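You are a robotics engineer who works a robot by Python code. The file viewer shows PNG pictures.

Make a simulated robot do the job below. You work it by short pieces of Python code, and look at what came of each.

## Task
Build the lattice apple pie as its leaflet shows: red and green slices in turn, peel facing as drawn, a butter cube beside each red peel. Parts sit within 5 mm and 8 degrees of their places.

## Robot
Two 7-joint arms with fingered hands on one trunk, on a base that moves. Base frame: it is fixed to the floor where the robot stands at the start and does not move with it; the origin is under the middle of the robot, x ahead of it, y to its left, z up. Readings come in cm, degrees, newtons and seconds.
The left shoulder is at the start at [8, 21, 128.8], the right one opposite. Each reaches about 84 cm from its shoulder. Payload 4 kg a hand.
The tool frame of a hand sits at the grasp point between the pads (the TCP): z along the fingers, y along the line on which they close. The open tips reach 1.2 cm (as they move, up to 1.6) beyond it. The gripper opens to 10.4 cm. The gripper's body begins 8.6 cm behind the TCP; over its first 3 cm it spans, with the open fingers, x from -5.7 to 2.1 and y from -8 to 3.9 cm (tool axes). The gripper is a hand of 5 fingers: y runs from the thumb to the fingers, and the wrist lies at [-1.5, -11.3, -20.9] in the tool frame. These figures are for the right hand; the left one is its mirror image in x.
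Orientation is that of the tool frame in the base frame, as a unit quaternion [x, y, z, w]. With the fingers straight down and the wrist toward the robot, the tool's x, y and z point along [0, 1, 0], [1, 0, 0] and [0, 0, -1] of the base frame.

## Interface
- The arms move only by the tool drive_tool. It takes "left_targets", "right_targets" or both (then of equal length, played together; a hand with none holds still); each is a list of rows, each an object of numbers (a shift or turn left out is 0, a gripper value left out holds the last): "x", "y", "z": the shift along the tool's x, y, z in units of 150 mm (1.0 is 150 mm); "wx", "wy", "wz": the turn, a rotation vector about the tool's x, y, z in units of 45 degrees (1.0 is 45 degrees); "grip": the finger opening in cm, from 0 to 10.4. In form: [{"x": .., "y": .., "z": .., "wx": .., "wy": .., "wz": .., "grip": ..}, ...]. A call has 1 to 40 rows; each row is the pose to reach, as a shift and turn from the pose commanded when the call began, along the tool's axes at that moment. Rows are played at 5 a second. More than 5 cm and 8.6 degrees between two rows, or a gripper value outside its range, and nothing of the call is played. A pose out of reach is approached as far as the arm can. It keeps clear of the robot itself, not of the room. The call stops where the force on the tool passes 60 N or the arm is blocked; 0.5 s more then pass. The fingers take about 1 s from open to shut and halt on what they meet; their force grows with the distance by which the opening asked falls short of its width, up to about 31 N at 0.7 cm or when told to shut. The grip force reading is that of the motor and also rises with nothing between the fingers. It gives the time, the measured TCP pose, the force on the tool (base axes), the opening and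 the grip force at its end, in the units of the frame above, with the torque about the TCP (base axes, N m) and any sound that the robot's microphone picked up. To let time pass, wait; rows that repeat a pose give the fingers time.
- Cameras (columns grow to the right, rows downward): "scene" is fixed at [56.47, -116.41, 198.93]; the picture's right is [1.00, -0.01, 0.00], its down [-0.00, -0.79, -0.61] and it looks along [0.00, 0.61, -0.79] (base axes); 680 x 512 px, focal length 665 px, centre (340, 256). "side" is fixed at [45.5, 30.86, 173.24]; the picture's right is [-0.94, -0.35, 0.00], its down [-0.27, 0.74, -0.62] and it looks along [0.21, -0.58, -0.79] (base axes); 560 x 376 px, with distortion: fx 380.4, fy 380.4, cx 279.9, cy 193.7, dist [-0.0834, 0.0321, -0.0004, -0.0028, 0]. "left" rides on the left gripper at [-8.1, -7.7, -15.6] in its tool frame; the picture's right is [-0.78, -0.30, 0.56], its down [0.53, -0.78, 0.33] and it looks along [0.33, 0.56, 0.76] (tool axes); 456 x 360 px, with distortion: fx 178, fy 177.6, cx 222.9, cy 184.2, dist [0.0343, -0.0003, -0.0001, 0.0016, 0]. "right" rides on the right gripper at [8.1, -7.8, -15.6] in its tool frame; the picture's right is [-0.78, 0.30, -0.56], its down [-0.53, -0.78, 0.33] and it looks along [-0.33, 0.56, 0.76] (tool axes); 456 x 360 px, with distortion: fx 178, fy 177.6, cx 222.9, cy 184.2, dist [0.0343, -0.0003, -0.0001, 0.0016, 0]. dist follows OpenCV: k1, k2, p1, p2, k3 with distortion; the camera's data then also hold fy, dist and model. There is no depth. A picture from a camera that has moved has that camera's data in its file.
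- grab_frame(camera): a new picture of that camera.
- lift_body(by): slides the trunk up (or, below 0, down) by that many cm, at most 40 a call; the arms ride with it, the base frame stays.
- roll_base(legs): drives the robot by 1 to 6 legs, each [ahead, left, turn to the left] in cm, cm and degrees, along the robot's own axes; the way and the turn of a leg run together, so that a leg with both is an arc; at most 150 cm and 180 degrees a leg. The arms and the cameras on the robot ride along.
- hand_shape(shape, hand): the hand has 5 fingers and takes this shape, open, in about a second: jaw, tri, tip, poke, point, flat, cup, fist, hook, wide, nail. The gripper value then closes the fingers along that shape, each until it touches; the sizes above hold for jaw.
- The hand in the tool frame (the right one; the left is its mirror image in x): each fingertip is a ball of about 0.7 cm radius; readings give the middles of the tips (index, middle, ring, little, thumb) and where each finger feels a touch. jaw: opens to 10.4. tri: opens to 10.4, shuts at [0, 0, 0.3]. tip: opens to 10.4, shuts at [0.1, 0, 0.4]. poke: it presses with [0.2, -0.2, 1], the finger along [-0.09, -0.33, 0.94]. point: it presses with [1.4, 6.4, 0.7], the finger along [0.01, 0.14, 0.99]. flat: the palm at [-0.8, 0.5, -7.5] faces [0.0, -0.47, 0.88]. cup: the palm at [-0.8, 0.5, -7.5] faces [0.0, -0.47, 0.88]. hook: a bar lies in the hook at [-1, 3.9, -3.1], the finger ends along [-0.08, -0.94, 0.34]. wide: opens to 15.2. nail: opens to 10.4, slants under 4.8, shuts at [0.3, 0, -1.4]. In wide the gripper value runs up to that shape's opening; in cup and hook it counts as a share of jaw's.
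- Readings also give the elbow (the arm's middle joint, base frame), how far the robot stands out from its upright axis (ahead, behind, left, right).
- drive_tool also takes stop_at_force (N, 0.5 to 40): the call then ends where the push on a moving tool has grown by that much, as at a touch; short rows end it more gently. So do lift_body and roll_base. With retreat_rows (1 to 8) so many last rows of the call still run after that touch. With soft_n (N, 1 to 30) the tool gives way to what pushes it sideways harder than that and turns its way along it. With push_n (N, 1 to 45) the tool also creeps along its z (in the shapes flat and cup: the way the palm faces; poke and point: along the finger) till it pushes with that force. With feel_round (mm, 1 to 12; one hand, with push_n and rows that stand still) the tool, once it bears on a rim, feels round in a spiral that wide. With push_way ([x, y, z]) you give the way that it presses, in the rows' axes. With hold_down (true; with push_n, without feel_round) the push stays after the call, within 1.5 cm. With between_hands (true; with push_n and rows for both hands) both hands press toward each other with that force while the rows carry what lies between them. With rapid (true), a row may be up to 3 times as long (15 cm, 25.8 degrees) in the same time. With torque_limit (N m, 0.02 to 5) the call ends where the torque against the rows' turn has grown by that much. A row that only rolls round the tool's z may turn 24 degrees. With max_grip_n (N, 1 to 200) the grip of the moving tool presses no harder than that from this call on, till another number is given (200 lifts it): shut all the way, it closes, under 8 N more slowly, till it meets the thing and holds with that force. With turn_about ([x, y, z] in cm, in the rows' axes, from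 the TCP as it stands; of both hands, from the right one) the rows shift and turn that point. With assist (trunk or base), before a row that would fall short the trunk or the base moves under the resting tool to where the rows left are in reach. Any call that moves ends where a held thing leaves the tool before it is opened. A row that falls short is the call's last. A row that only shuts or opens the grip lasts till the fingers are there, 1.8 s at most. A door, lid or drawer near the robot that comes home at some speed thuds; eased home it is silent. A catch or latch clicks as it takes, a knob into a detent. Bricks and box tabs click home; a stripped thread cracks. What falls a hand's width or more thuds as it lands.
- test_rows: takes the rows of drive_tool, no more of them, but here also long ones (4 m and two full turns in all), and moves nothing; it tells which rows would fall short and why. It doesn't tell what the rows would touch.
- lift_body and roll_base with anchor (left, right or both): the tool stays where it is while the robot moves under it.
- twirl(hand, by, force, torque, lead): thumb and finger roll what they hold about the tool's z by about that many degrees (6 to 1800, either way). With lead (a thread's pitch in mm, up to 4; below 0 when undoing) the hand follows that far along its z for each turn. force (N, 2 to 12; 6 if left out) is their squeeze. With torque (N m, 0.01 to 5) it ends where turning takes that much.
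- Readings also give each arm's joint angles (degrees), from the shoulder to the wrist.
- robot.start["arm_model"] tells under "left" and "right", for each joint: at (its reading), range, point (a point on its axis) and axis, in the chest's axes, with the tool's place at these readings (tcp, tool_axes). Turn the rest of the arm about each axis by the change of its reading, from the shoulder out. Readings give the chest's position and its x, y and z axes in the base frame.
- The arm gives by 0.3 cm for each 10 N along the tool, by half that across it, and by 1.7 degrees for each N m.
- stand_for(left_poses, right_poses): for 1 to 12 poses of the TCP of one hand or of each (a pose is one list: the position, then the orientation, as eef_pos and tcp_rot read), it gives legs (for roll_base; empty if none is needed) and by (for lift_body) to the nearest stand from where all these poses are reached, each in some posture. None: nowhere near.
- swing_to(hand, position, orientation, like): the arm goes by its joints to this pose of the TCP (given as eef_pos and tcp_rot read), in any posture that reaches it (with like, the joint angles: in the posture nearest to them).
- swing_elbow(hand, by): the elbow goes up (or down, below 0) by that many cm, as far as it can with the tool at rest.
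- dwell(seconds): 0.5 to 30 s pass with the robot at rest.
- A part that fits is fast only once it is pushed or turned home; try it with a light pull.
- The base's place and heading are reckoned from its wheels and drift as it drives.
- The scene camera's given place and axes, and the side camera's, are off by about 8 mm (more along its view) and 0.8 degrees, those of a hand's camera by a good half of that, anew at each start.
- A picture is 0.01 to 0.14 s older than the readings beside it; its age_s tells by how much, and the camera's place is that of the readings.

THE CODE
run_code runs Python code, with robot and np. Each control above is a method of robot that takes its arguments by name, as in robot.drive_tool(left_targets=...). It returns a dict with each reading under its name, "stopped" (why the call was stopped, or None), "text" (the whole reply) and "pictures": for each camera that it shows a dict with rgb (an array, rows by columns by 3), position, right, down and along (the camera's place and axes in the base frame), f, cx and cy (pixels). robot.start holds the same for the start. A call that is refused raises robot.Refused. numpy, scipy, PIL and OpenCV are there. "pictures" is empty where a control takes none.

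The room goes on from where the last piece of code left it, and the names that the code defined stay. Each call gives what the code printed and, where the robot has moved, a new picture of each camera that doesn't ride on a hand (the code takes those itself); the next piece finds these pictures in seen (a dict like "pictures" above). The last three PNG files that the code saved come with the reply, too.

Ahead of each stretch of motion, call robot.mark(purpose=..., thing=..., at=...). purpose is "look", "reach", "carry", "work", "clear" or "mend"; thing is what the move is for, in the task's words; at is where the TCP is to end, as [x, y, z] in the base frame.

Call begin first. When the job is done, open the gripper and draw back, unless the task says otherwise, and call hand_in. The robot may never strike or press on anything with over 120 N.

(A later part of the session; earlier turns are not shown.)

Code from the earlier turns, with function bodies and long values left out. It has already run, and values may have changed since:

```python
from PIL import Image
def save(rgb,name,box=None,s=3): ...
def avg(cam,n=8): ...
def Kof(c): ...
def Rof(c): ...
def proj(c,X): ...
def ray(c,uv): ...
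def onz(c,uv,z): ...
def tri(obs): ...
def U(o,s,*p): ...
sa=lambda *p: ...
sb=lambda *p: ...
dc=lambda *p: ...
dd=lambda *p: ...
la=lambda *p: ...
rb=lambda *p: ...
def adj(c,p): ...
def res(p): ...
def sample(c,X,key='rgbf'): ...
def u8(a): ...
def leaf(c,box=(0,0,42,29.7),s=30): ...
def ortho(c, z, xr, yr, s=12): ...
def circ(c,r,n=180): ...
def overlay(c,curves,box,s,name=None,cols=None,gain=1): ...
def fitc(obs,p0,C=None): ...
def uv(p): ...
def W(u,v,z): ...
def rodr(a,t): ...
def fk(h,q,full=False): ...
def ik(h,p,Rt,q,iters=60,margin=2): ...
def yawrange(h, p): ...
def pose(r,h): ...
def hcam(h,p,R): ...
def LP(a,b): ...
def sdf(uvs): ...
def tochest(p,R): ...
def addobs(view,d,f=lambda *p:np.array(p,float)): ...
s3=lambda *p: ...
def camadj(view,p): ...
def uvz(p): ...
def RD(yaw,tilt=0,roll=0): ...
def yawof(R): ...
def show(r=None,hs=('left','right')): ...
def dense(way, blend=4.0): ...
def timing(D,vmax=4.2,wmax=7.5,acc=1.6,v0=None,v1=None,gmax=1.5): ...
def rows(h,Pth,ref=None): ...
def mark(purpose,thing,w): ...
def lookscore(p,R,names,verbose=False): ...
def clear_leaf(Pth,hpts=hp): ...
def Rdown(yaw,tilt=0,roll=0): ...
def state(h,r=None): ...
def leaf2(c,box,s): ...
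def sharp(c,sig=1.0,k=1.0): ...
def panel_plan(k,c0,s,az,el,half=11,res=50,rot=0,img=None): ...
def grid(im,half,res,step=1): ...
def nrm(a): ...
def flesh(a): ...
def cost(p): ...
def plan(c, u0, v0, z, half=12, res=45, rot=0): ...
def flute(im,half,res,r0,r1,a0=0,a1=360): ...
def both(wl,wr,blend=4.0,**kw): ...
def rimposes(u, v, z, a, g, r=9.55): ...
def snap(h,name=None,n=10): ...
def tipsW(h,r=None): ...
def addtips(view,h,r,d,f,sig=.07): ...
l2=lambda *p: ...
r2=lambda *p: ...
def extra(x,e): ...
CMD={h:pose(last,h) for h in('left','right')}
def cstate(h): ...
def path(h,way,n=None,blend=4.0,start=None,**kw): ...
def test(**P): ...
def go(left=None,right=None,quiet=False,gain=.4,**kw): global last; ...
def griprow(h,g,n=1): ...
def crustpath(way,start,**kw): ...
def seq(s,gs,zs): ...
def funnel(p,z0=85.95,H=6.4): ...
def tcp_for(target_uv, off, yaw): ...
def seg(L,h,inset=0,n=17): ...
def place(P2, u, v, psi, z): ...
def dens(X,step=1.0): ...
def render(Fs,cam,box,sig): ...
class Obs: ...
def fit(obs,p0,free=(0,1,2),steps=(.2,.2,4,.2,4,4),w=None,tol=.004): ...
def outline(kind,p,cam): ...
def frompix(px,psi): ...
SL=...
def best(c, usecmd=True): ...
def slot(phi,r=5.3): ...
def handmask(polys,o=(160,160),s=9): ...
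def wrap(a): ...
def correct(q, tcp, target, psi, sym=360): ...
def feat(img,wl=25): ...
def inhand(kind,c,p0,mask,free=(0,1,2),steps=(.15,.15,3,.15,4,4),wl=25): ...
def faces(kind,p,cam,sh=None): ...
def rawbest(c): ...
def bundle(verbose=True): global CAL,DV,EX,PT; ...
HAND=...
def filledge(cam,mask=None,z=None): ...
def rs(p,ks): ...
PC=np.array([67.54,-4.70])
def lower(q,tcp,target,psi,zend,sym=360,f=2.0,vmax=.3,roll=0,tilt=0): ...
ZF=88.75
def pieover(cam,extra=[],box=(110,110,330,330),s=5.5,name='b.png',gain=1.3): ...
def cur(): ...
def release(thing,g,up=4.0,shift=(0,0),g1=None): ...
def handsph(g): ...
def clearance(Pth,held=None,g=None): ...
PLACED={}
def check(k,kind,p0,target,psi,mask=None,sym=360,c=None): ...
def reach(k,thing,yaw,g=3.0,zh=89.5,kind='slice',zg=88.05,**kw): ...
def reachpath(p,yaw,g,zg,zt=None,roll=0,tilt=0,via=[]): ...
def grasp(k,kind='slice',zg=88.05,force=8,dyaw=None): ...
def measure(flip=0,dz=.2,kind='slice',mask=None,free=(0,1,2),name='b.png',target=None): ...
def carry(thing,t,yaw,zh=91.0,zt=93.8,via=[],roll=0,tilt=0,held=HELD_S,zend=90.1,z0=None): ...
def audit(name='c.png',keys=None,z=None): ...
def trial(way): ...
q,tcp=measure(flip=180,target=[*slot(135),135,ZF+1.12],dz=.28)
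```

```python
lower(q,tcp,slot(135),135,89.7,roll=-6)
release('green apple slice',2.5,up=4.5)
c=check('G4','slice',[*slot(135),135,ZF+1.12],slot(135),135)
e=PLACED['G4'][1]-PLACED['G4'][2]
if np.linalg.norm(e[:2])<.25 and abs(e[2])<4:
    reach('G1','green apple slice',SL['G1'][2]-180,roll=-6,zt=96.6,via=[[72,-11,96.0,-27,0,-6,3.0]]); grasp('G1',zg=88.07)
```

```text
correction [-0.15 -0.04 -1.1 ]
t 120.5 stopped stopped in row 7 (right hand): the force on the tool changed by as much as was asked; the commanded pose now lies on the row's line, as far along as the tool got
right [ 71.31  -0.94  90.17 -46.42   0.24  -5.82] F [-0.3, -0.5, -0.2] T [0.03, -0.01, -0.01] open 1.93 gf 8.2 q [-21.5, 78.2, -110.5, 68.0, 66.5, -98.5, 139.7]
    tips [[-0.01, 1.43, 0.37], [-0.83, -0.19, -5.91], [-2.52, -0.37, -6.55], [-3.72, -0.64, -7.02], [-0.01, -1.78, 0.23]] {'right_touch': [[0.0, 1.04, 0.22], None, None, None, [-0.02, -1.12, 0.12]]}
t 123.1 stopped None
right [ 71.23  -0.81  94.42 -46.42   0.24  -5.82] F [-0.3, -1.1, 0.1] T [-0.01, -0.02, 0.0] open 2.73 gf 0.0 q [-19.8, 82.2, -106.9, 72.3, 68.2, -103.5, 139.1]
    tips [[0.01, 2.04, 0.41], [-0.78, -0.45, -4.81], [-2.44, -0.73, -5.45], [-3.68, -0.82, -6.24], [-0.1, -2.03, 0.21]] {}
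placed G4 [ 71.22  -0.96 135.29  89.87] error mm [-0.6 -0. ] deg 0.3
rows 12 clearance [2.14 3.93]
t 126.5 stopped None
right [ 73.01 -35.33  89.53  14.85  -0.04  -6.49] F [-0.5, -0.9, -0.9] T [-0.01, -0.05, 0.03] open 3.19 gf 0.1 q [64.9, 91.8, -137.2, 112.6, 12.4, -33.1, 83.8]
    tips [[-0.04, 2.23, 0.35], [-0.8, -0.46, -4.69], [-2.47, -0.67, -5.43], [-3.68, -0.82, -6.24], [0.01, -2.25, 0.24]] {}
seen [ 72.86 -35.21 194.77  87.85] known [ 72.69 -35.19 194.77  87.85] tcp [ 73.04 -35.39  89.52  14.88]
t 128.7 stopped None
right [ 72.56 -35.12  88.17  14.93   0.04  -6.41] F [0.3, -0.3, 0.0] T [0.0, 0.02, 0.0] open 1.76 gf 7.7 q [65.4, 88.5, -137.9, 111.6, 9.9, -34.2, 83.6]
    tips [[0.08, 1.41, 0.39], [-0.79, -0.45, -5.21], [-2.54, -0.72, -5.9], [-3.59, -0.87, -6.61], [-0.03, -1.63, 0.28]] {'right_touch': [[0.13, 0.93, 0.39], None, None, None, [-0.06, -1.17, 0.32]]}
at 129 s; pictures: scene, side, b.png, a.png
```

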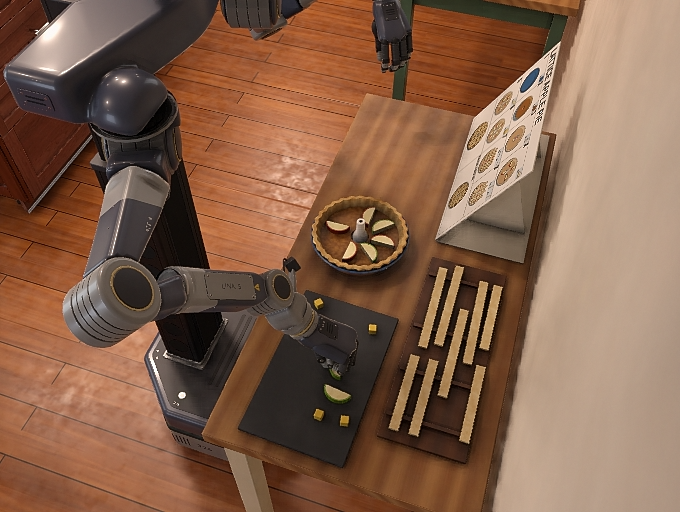

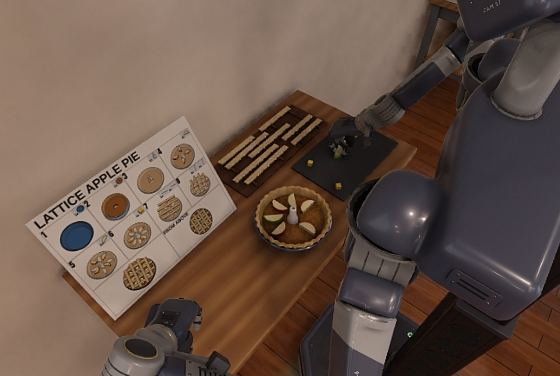

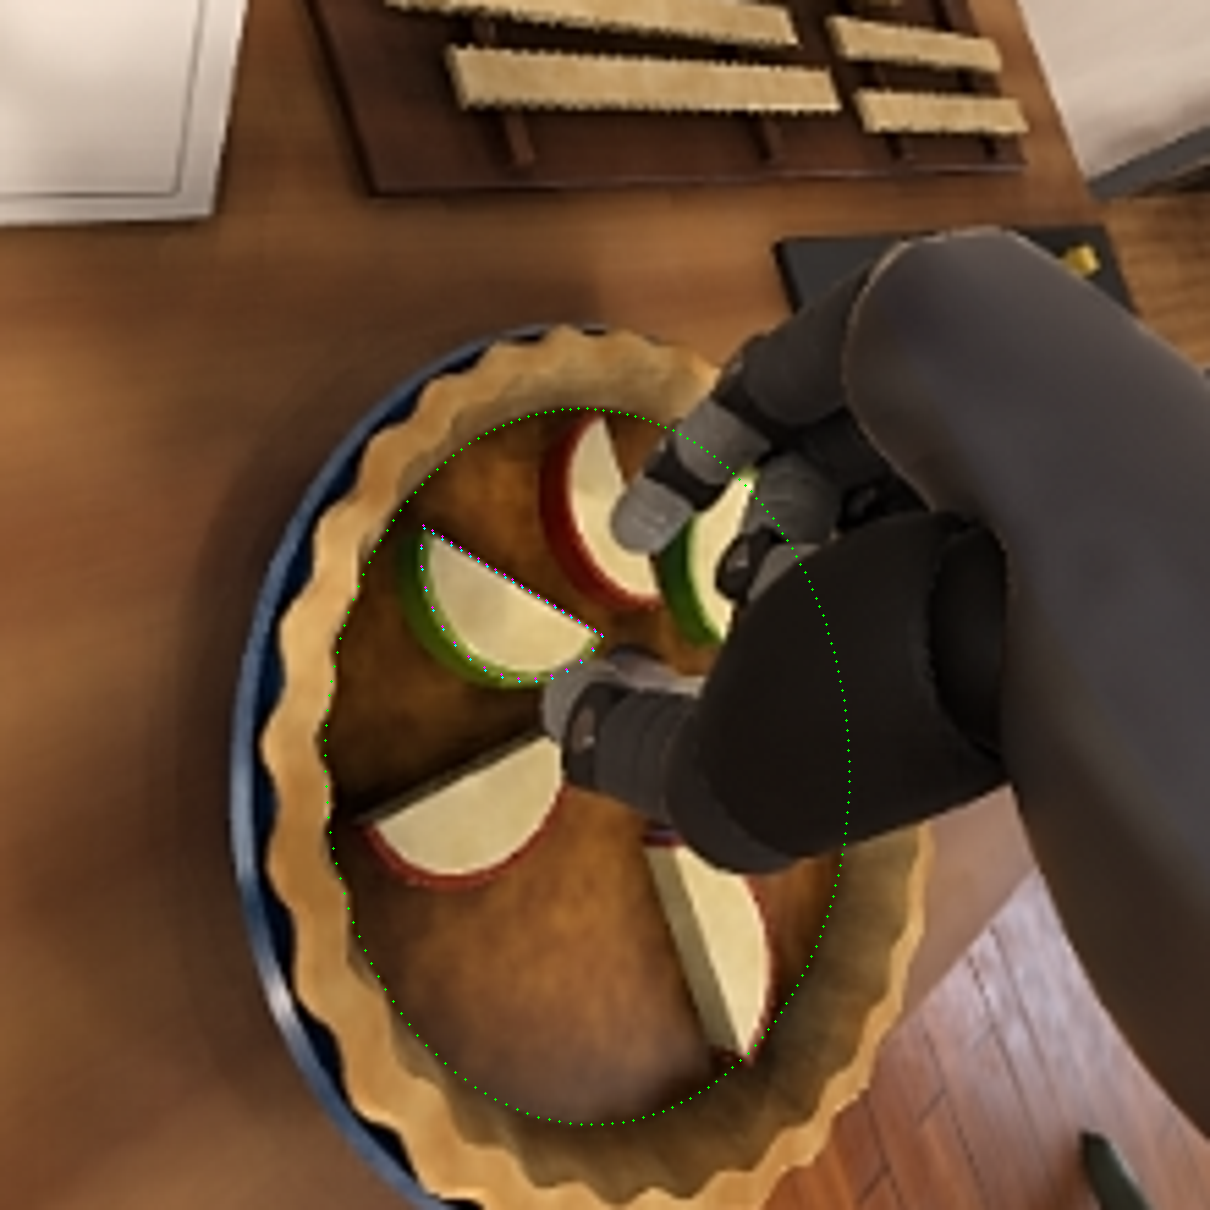

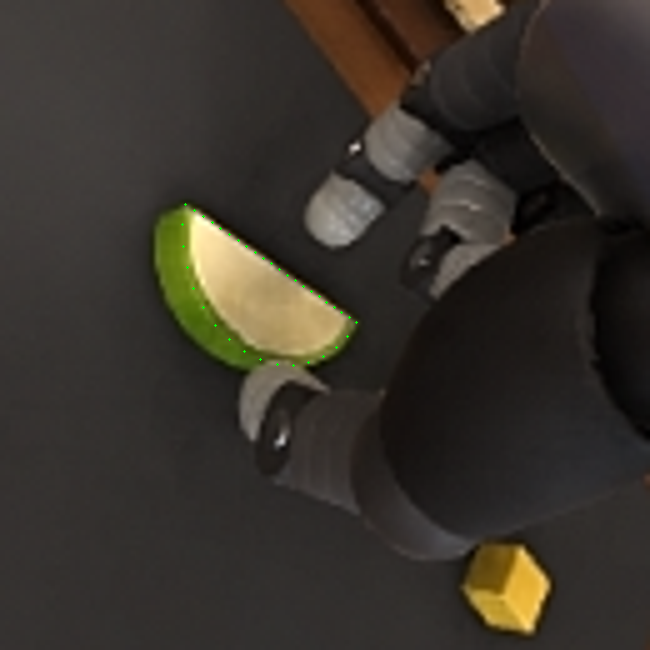

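```python
carry('green apple slice',slot(225),45,zt=96.8,roll=-6,z0=94.5,zh=91.5)
q,tcp=measure(flip=180,target=[*slot(225),225,ZF+1.12],dz=.25)
```

```text
rows 14 clearance [1.4  1.25]
t 132.6 stopped None
right [63.56 -1.08 91.73 44.96 -0.32 -5.74] F [-0.7, -0.4, -0.6] T [0.0, 0.01, 0.01] open 1.72 gf 8.3 q [5.5, 78.0, -120.2, 111.8, 24.7, -64.7, 84.8]
    tips [[0.02, 1.41, 0.37], [-0.79, -0.28, -5.74], [-2.52, -0.36, -6.6], [-3.64, -0.54, -7.04], [0.07, -1.69, 0.31]] {'right_touch': [[0.0, 0.95, 0.43], None, None, None, [0.04, -1.09, 0.27]]}
in hand [ 63.66  -1.17 224.45  91.43] [ 63.68  -1.17 224.51  91.43] tcp [63.61 -1.04 91.68 44.92] off [ 0.06 -0.13] -0.4
at 133 s; pictures: scene, side, b.png
```

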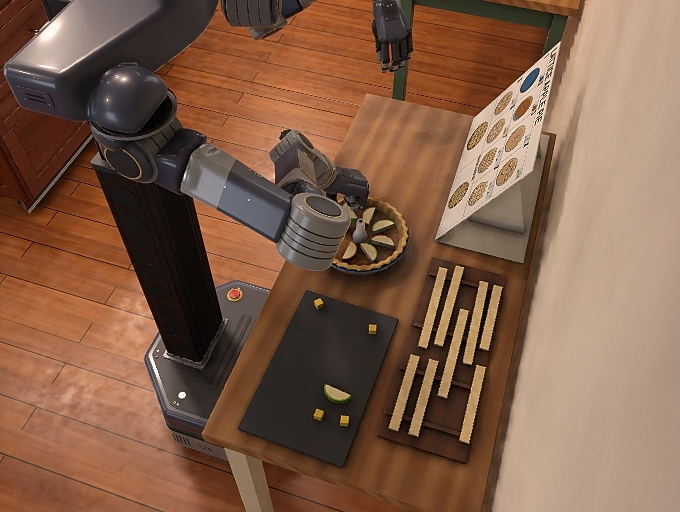

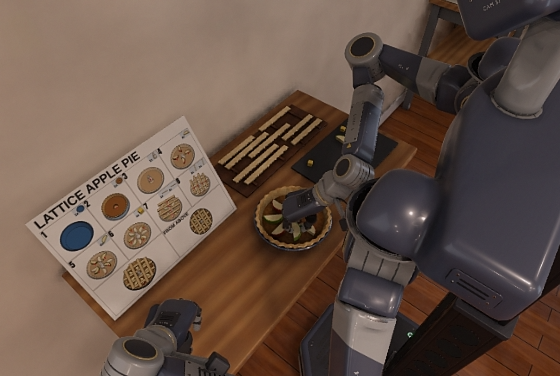

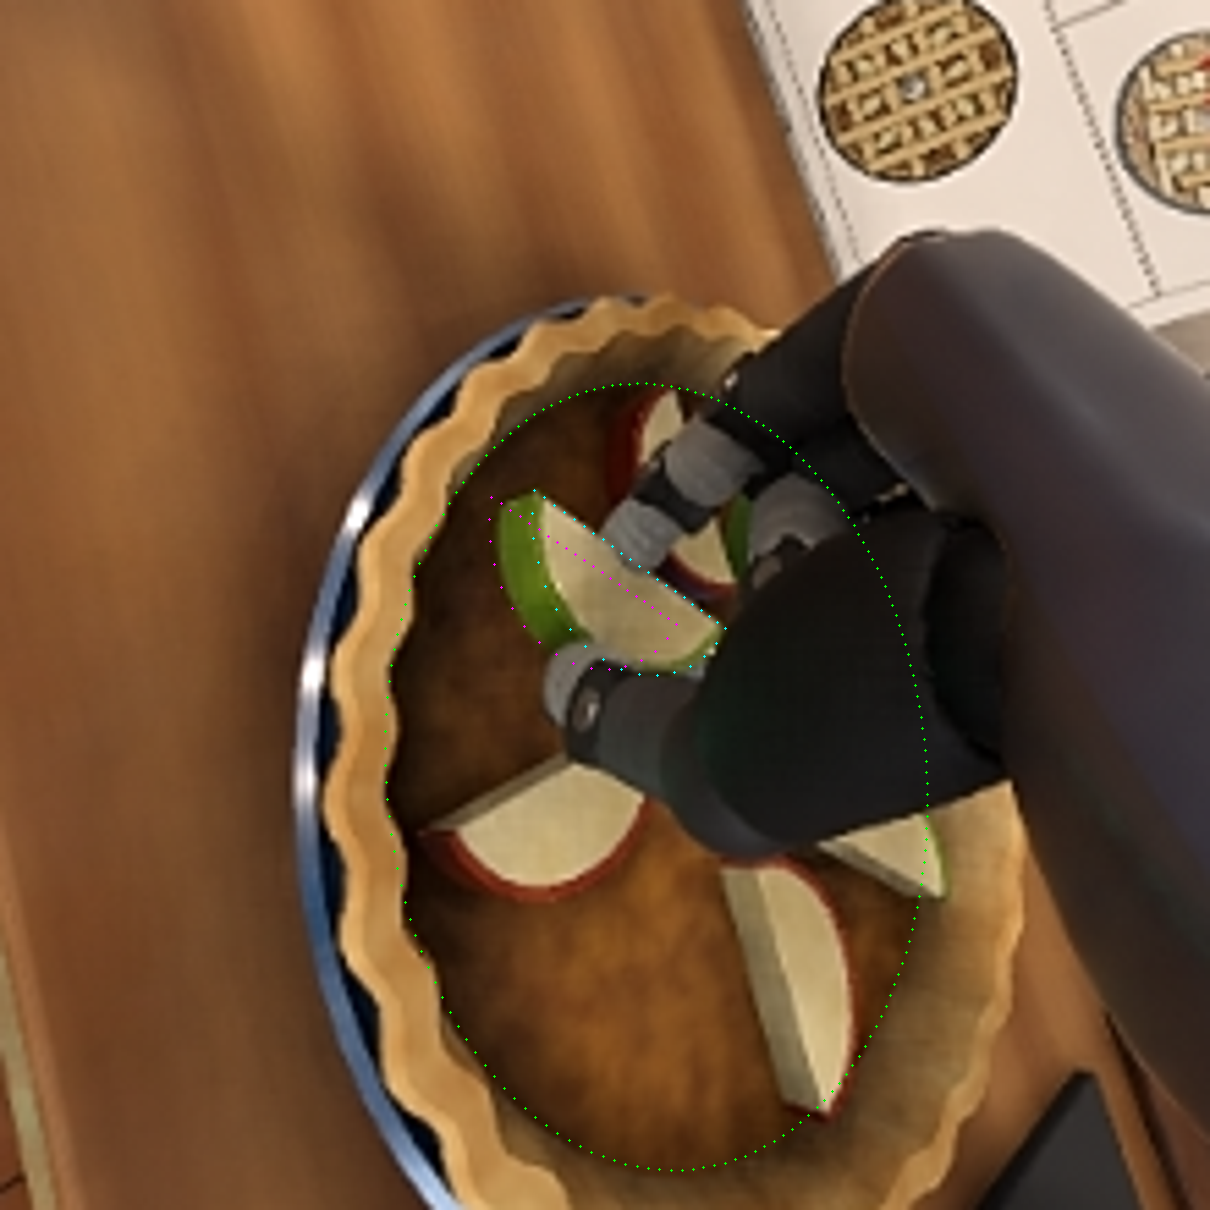

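```python
lower(q,tcp,slot(225),225,89.7,roll=-6)
release('green apple slice',2.5,up=4.5)
c=check('G1','slice',[*slot(225),225,ZF+1.12],slot(225),225)
e=PLACED['G1'][1]-PLACED['G1'][2]
if np.linalg.norm(e[:2])<.25 and abs(e[2])<4:
    reach('G2','green apple slice',SL['G2'][2]-180,roll=-6,zt=96.6,via=[[66.5,-11,96.0,54,0,-6,3.0]]); grasp('G2',zg=88.07)
```

```text
correction [0.12 0.21 0.52]
t 134.6 stopped stopped in row 7 (right hand): the force on the tool changed by as much as was asked; the commanded pose now lies on the row's line, as far along as the tool got
right [63.86 -0.85 90.28 45.45  0.04 -6.08] F [0.0, -0.9, 1.2] T [0.0, -0.01, -0.02] open 1.64 gf 7.7 q [5.0, 75.9, -121.4, 109.3, 22.9, -63.5, 84.3]
    tips [[0.09, 1.34, 0.4], [-0.79, -0.28, -5.74], [-2.52, -0.36, -6.6], [-3.64, -0.54, -7.04], [0.0, -1.7, 0.2]] {'right_touch': [[0.13, 0.92, 0.33], None, None, None, [-0.12, -1.08, 0.29]]}
t 136.8 stopped None
right [63.82 -0.74 94.66 45.45  0.04 -6.08] F [-0.7, 0.4, -0.5] T [0.0, -0.02, -0.03] open 2.47 gf 0.0 q [5.5, 82.3, -115.7, 114.6, 31.1, -66.4, 81.9]
    tips [[0.05, 2.05, 0.35], [-0.81, -0.42, -4.78], [-2.49, -0.71, -5.57], [-3.7, -0.78, -6.14], [-0.07, -2.1, 0.27]] {}
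placed G1 [ 63.9   -0.86 228.01  89.87] error mm [1.1 1. ] deg 3.0
rows 14 clearance [1.34 3.6 ]
t 142.2 stopped None
right [ 74.58 -40.91  89.28  83.4    0.04  -5.64] F [0.4, -0.2, 0.1] T [0.04, 0.0, 0.02] open 2.99 gf 0.1 q [75.5, 47.9, -75.0, 76.7, 82.7, -86.0, -91.3]
    tips [[0.02, 2.23, 0.39], [-0.77, -0.33, -4.67], [-2.49, -0.71, -5.57], [-3.7, -0.78, -6.14], [-0.06, -2.27, 0.3]] {}
seen [ 74.52 -40.78 263.37  87.85] known [ 74.52 -40.94 263.37  87.85] tcp [ 74.59 -40.91  89.34  83.36]
t 144.3 stopped None
right [ 74.42 -40.99  88.1   83.29   0.12  -5.78] F [0.3, -1.2, 1.6] T [0.03, -0.01, 0.0] open 1.6 gf 7.9 q [75.6, 46.7, -75.6, 75.5, 81.8, -85.1, -92.8]
    tips [[0.12, 1.38, 0.42], [-0.68, -0.34, -5.22], [-2.57, -0.74, -5.96], [-3.59, -0.83, -6.45], [0.04, -1.7, 0.39]] {'right_touch': [[0.14, 0.98, 0.46], None, None, None, [-0.03, -1.16, 0.34]]}
at 144 s; pictures: scene, side, b.png, a.png
```

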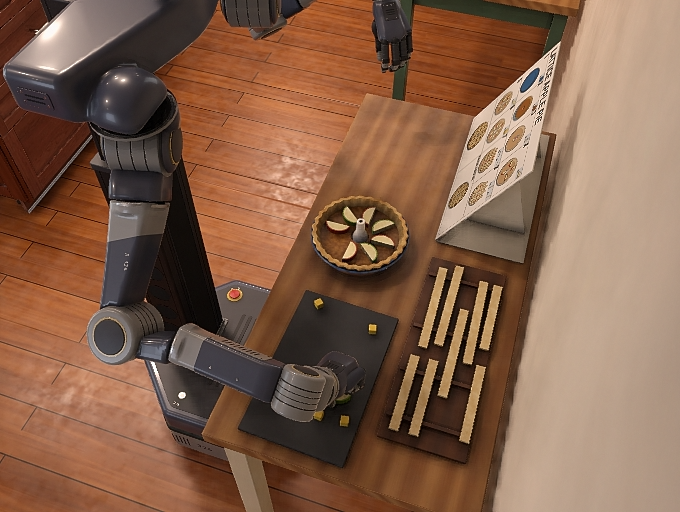

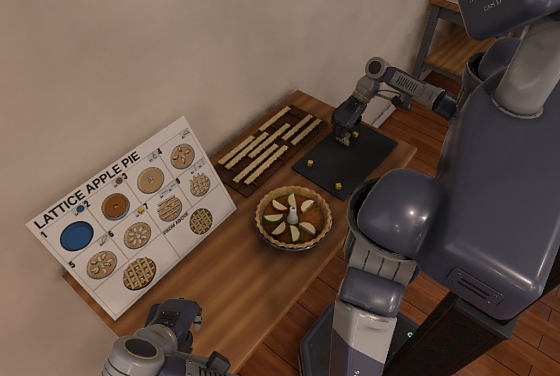

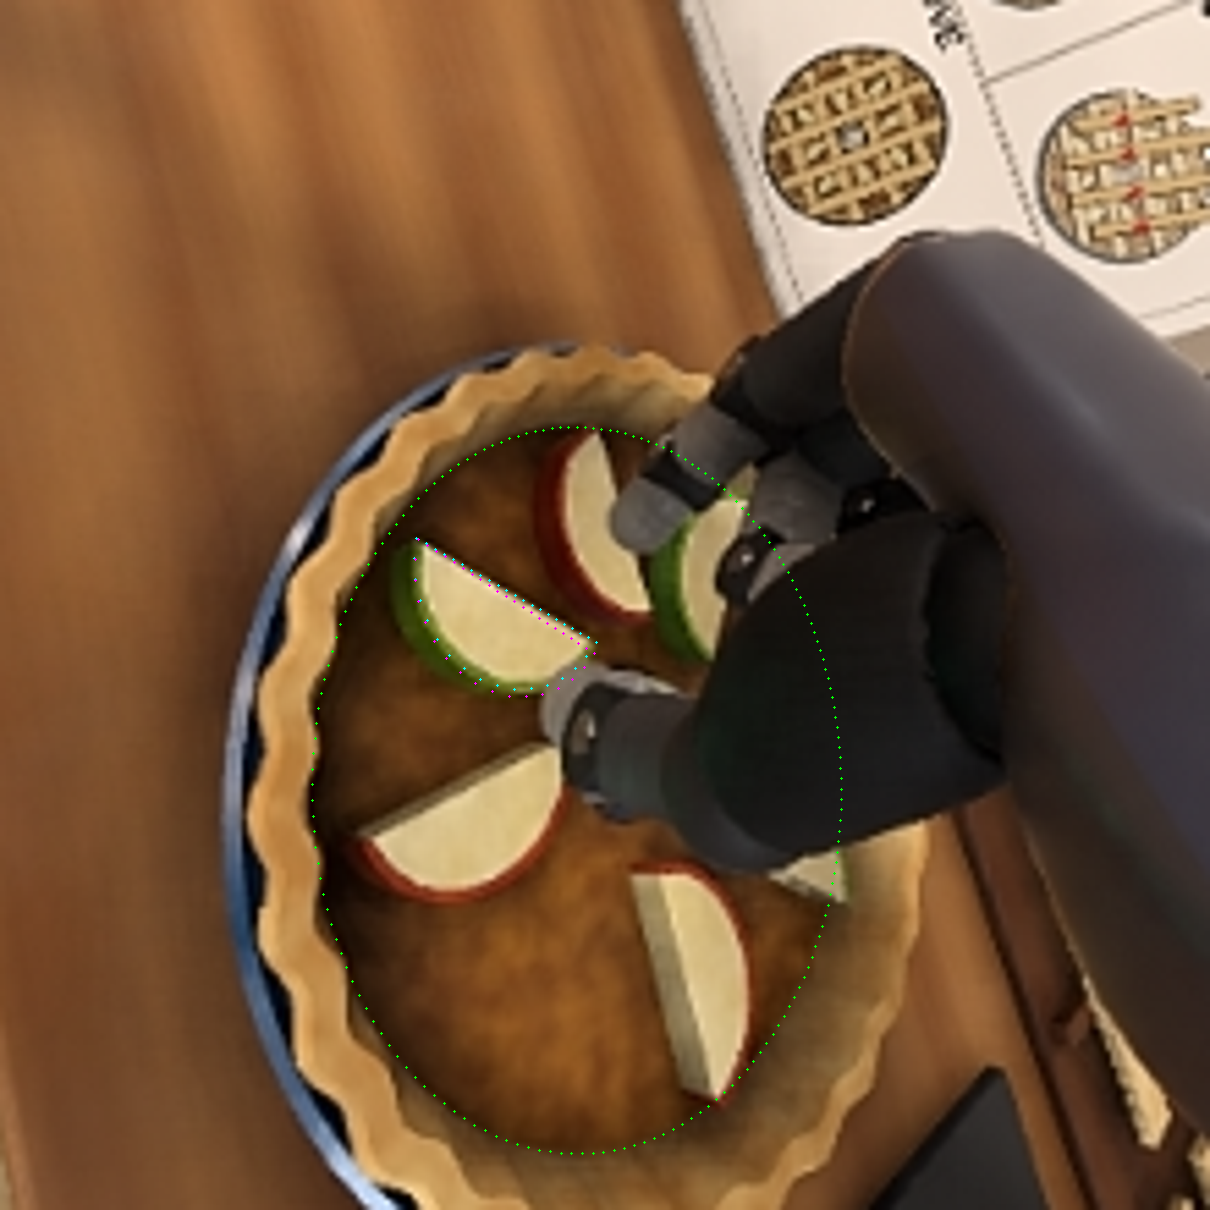

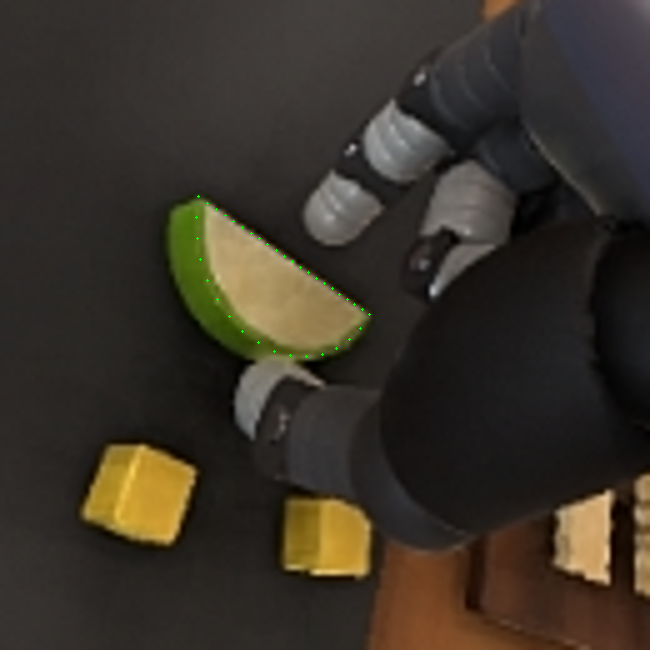

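```python
audit(keys=['G4','G1','R2','R1'])
carry('green apple slice',slot(315),135,roll=-6,zh=91.5,zt=94.2)
q,tcp=measure(flip=180,target=[*slot(315),315,ZF+1.12],dz=.23)
```

```text
G4 hand [-0.6 -0.   0.3] scene [-0.7  0.3  0.2] side [-0.9 -0.2 -0.3]
G1 hand [1.1 1.  3. ] scene [ 1.4 -1.2  4.9] side [1.  0.2 2.1]
R2 hand [ 0.5 -0.1 -0.5] scene [ 1.1 -0.2  2. ] side [-0.   1.2 -2. ]
R1 hand [ 1.3 -0.5  1.6] scene [ 1.4 -1.8  2.2] side [ 1.6 -1.7  1.5]
rows 13 clearance [1.53 1.25]
t 147.9 stopped None
right [ 63.77  -8.23  91.27 135.13  -0.1   -6.03] F [0.0, -0.6, -1.0] T [0.0, -0.01, 0.01] open 1.52 gf 8.2 q [32.6, 45.2, -83.8, 93.8, 80.6, -84.5, -80.9]
    tips [[0.12, 1.38, 0.42], [-0.91, -0.21, -5.9], [-2.57, -0.46, -6.53], [-3.7, -0.61, -7.08], [0.08, -1.7, 0.27]] {'right_touch': [[0.15, 1.02, 0.35], None, None, None, [0.04, -1.04, 0.32]]}
in hand [ 63.8   -8.15 316.69  91.08] [ 63.8   -8.14 316.82  91.08] tcp [ 63.75  -8.22  91.31 135.14] off [0.05 0.07] 1.6
at 148 s; pictures: scene, side, c.png, b.png
```

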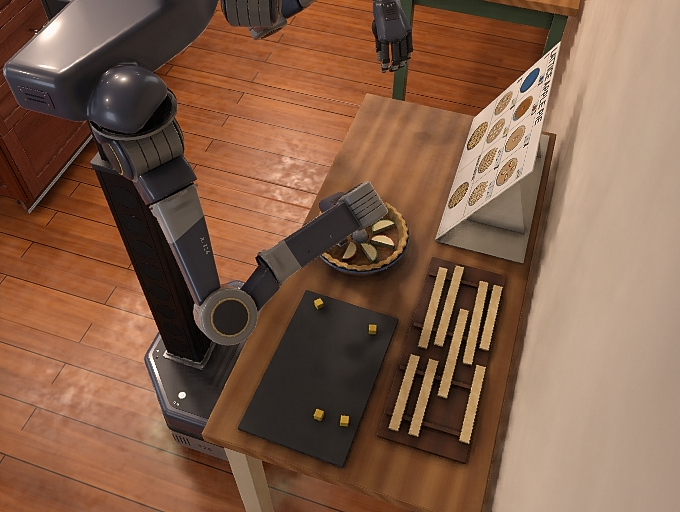

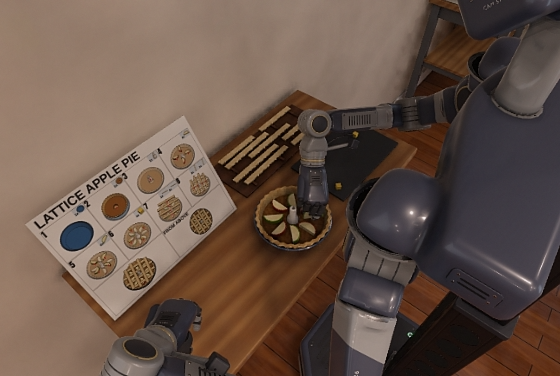

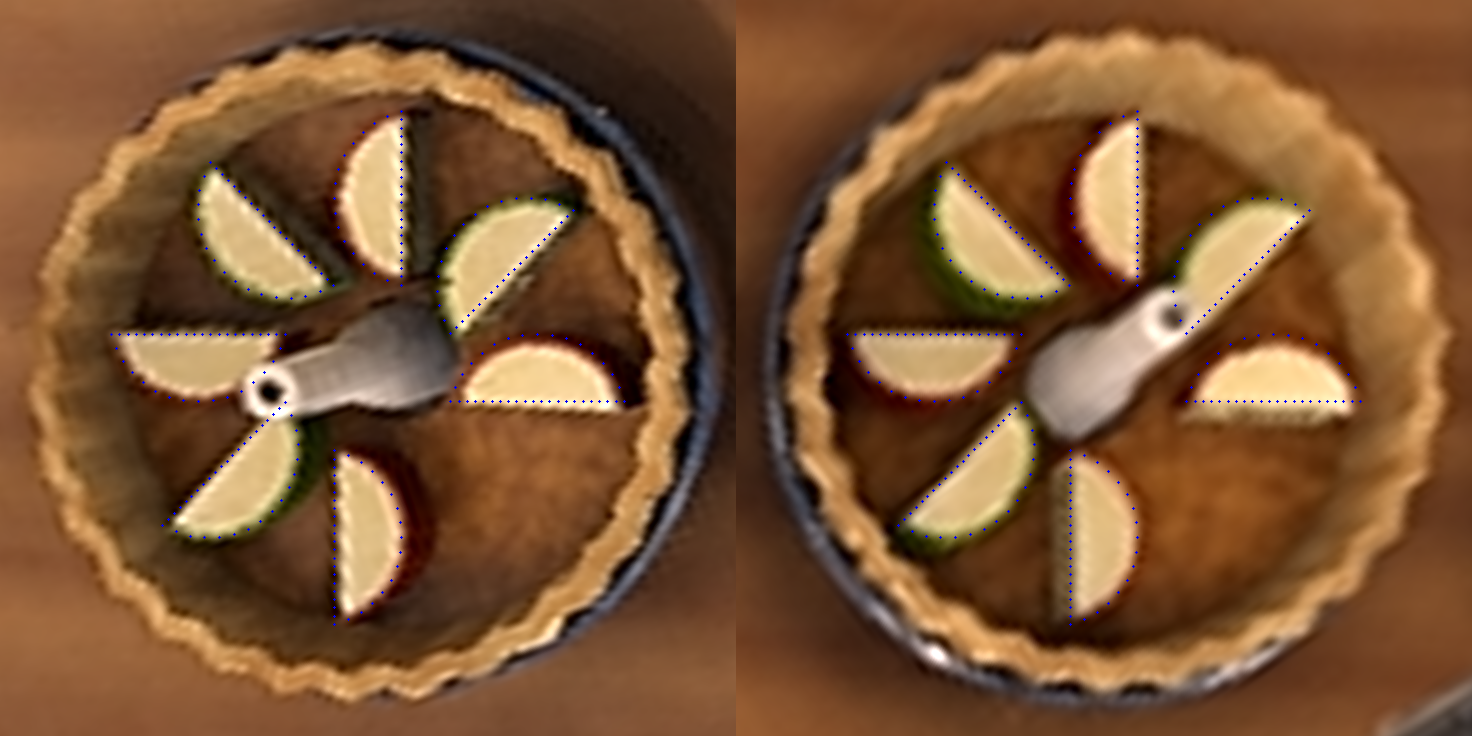

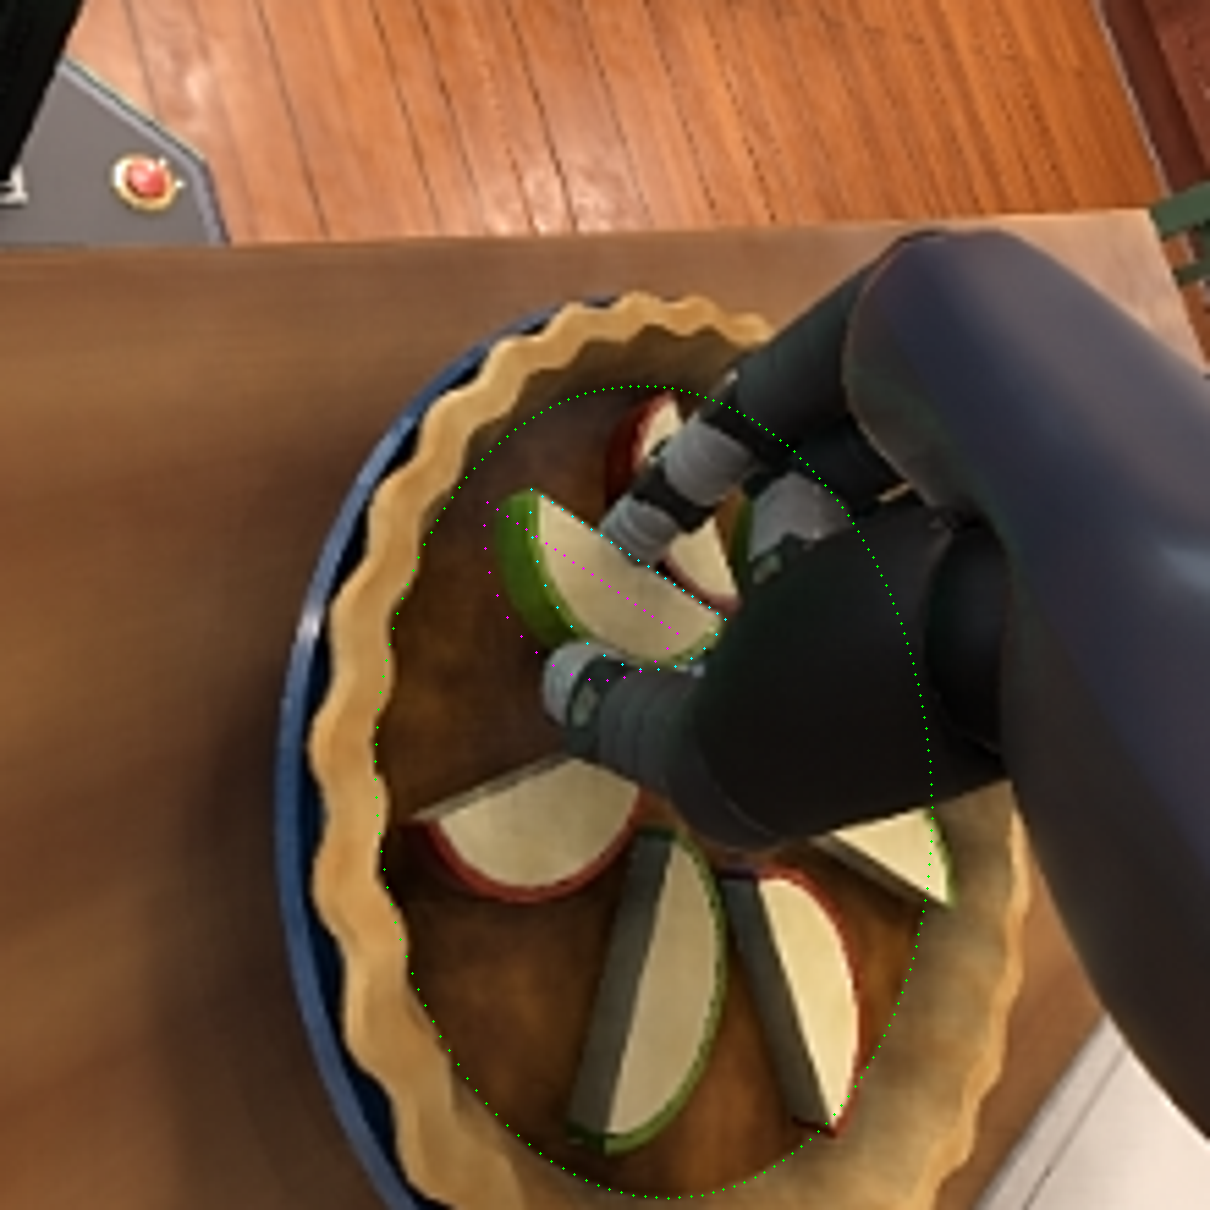

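```python
lower(q,tcp,slot(315),315,89.7,roll=-6)
release('green apple slice',2.4,up=4.0)
c=check('G2','slice',[*slot(315),315,ZF+1.12],slot(315),315)
for k in('R3','R1','G3','R4'):
    qq,_,_=inhand('slice',c,PLACED[k][1],HAND,wl=50); print(k,(qq-PLACED[k][2])[:3]*[10,10,1])
```

```text
correction [-0.01 -0.3  -1.76]
t 149.7 stopped stopped in row 6 (right hand): the force on the tool changed by as much as was asked; the commanded pose now lies on the row's line, as far along as the tool got
right [ 63.8   -8.82  90.12 133.47   0.22  -6.29] F [-1.1, 1.0, 2.0] T [0.01, 0.01, 0.02] open 1.53 gf 7.5 q [35.1, 43.2, -85.5, 93.8, 78.5, -83.2, -81.6]
    tips [[0.12, 1.38, 0.42], [-0.91, -0.21, -5.9], [-2.57, -0.46, -6.53], [-3.7, -0.61, -7.08], [0.08, -1.7, 0.27]] {'right_touch': [[0.14, 1.15, 0.68], None, None, None, [-0.03, -1.13, 0.39]]}
t 152.0 stopped None
right [ 63.78  -8.73  94.21 133.47   0.22  -6.29] F [-0.5, 0.1, -0.5] T [0.0, -0.04, 0.01] open 2.43 gf 0.1 q [33.3, 46.5, -81.2, 97.9, 81.4, -86.8, -76.4]
    tips [[0.01, 1.84, 0.41], [-0.92, -0.31, -4.82], [-2.45, -0.68, -5.56], [-3.67, -0.75, -6.27], [0.16, -2.05, 0.34]] {}
placed G2 [ 63.72  -8.75 315.65  89.87] error mm [-0.7 -3. ] deg 0.7
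R3 [-2.32 -0.54 -3.84]
R1 [ 0.04 -0.23  0.82]
G3 [-2.08 -0.06  2.55]
R4 [-0.51  0.02  0.9 ]
at 152 s; pictures: scene, side, b.png
```

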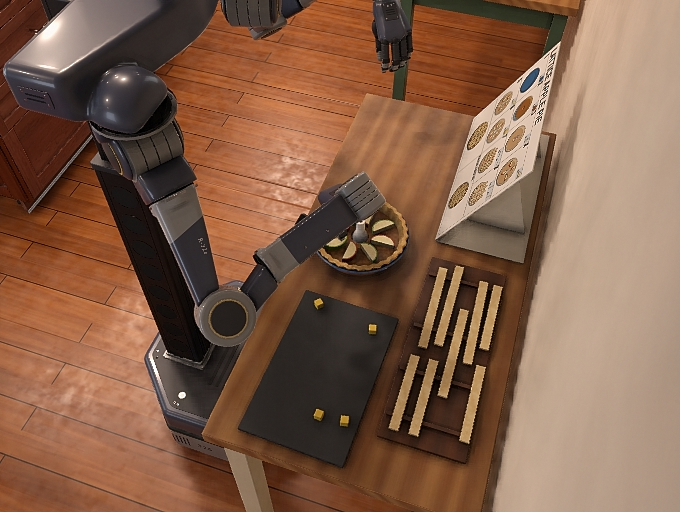

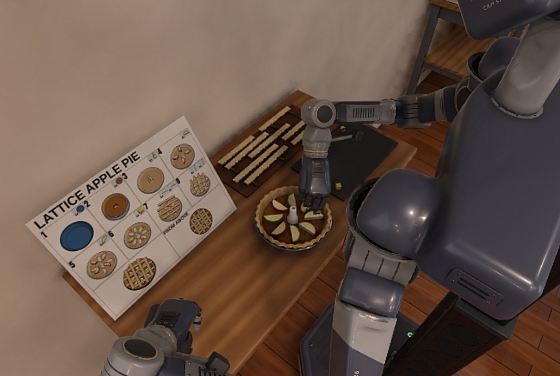

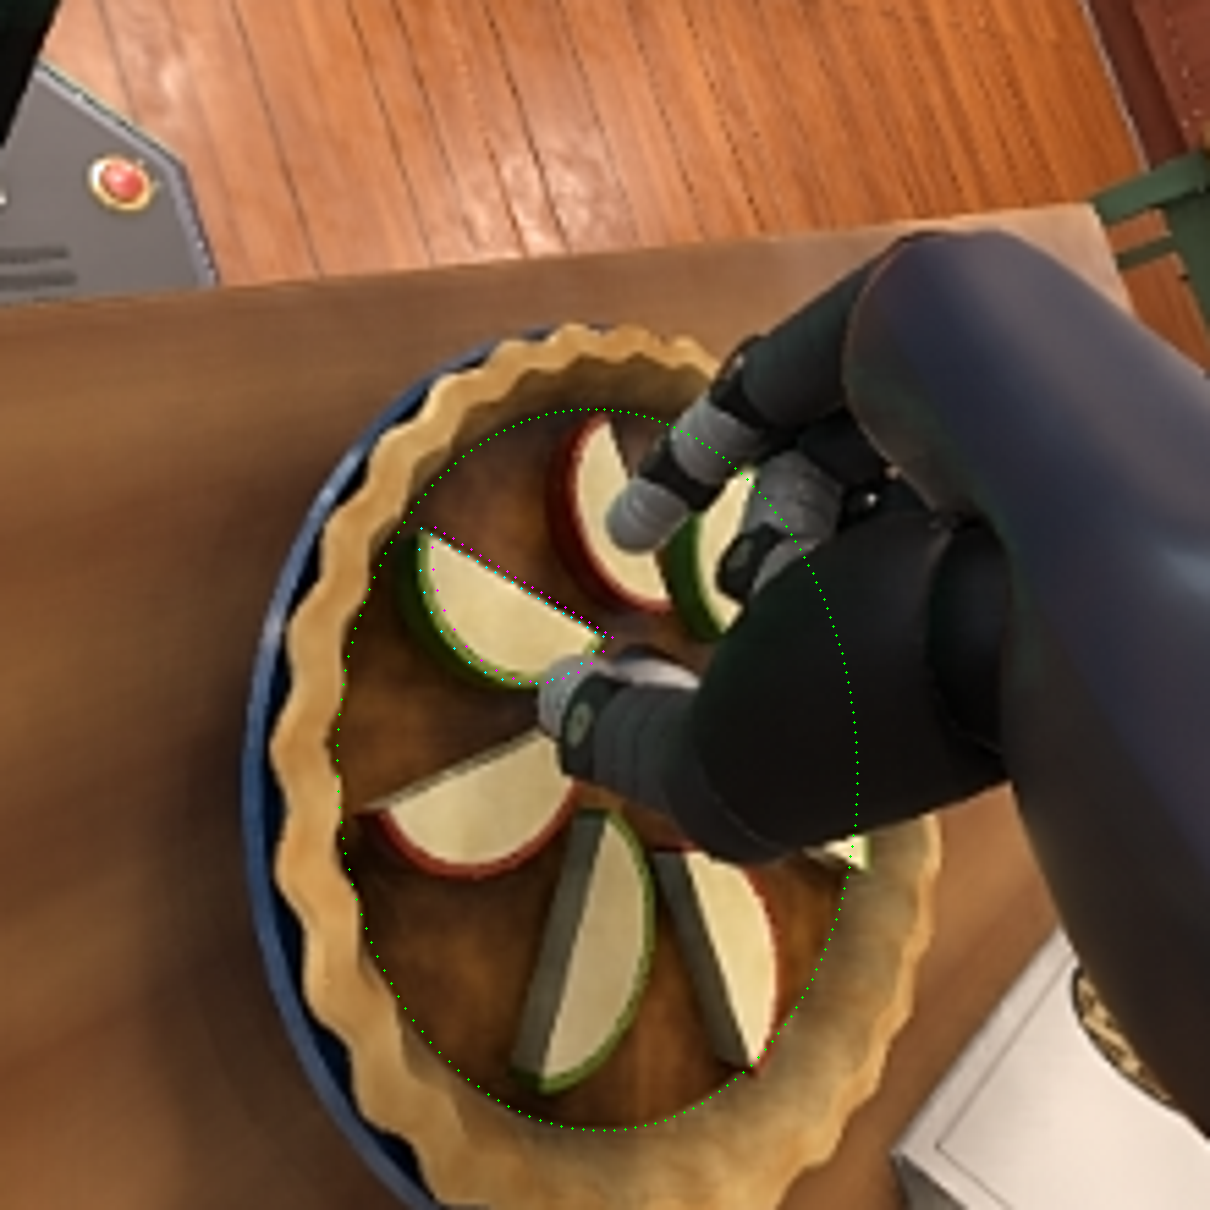

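```python
audit(keys=['G2','R3','R1'])
cs=camadj(('scene',avg('scene',4),0),CAL); cd=camadj(('side',avg('side',4),0),CAL)
ims=[]
for cam in(cs,cd):
    qq=proj(cam,W(*PC,90))[0].astype(int); ims.append(overlay(cam,[circ(W(67.56,-4.73,89.45),10.52),outline('slice',PLACED['G2'][2],cam)],(qq[0]-55,qq[1]-50,qq[0]+55,qq[1]+50),7,gain=1.3))
Image.fromarray(np.hstack(ims)).save('a.png')
```

```text
G2 hand [-0.7 -3.   0.7] scene [ 2.6  0.  14.6] side [ 1.1 -4.4  0.1]
R3 hand [-0.1 -0.9 -1.7] scene [-1.3 -0.5 -2.2] side [-2.6  0.2  2.1]
R1 hand [ 1.3 -0.5  1.6] scene [ 2.6 -4.2  8.4] side [ 1.5 -1.7  1.8]
at 152 s; pictures: c.png, a.png
```

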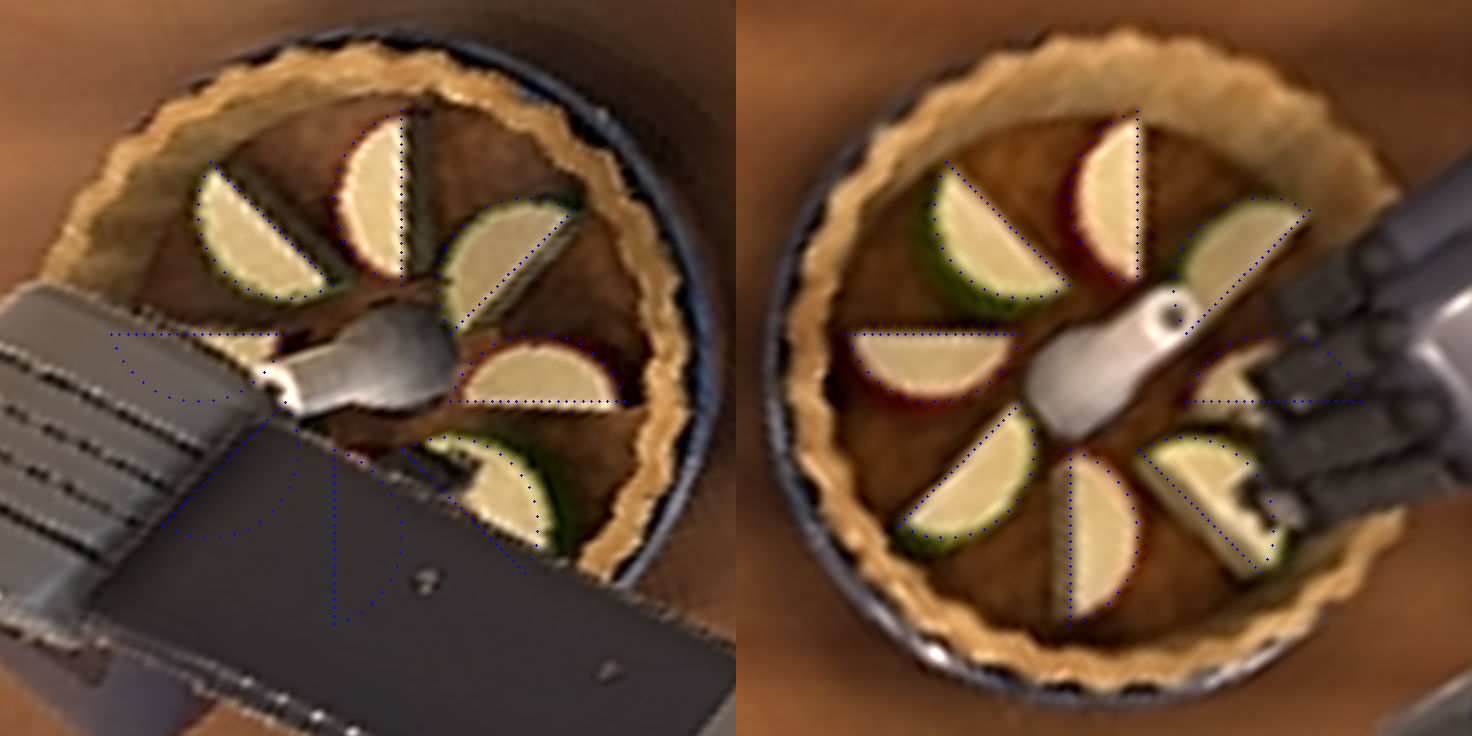

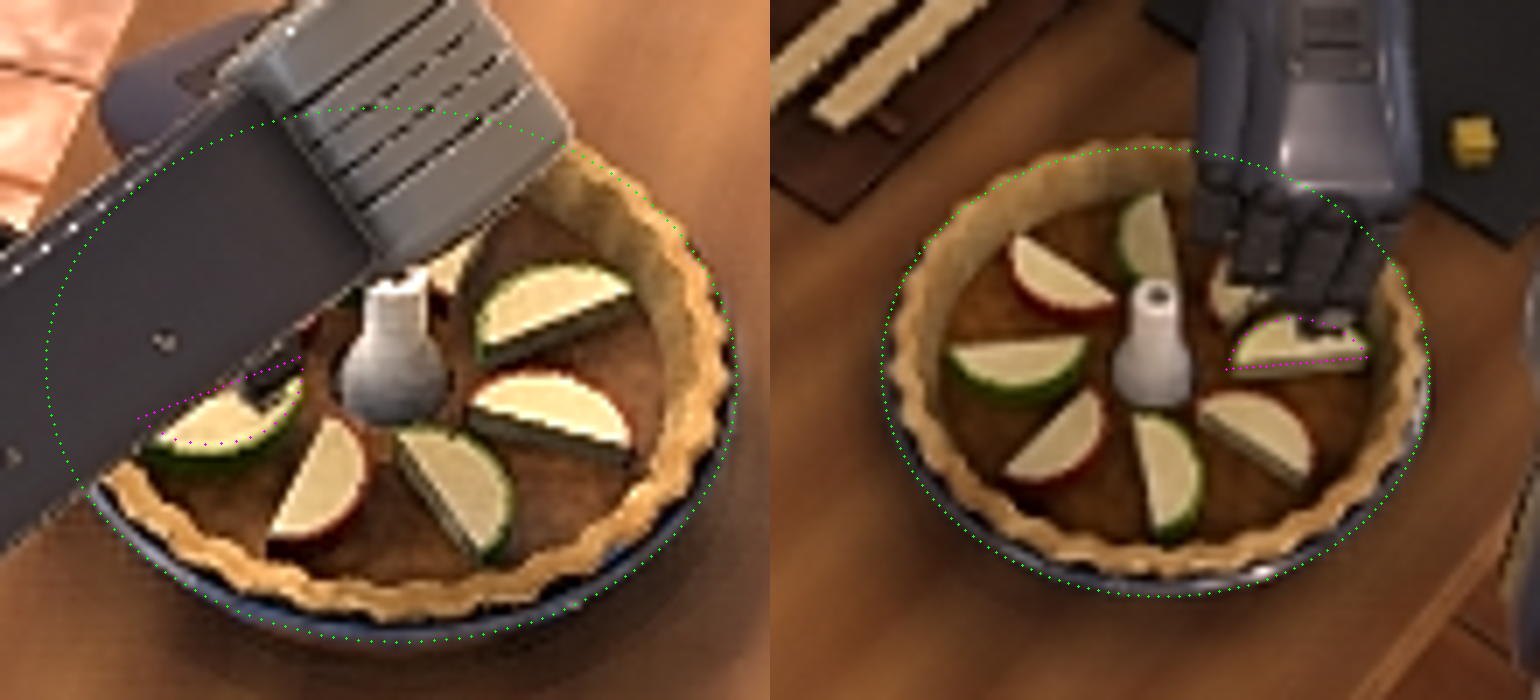

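```python
s=cur(); print(s); t=slot(315)
mark('mend','green apple slice',[t[0],t[1],90.15])
b=np.r_[63.78,-8.78,90.2,s[3],0,-6]
Pth=path('right',[list(b)+[2.4]],vmax=1.5)
go(right=np.vstack([Pth,Pth[-1:],np.r_[b,0]]),max_grip_n=8)
q,tcp=measure(flip=180,target=[*slot(315),315,ZF+1.12],dz=best(snap('right',n=1))[0][2]-(ZF+1.12))
```

```text
[ 63.79  -8.79  94.16 133.47   0.22  -6.29]
t 154.3 stopped None
right [ 63.82  -8.89  90.09 133.37  -0.05  -5.65] F [-0.6, -1.2, -0.2] T [0.02, -0.02, 0.02] open 1.85 gf 8.1 q [34.5, 42.8, -84.4, 93.2, 78.3, -84.3, -81.6]
    tips [[0.18, 1.43, 0.34], [-0.81, -0.37, -5.16], [-2.53, -0.69, -6.02], [-3.58, -0.84, -6.55], [0.04, -1.57, 0.3]] {'right_touch': [[0.02, 1.04, 0.46], None, None, None, [-0.01, -1.08, 0.39]]}
in hand [ 63.82  -8.74 316.35  89.87] [ 63.82  -8.74 316.23  89.87] tcp [ 63.85  -8.84  90.05 133.34] off [-0.03  0.1 ] 3.0
at 154 s; pictures: scene, side, b.png
```

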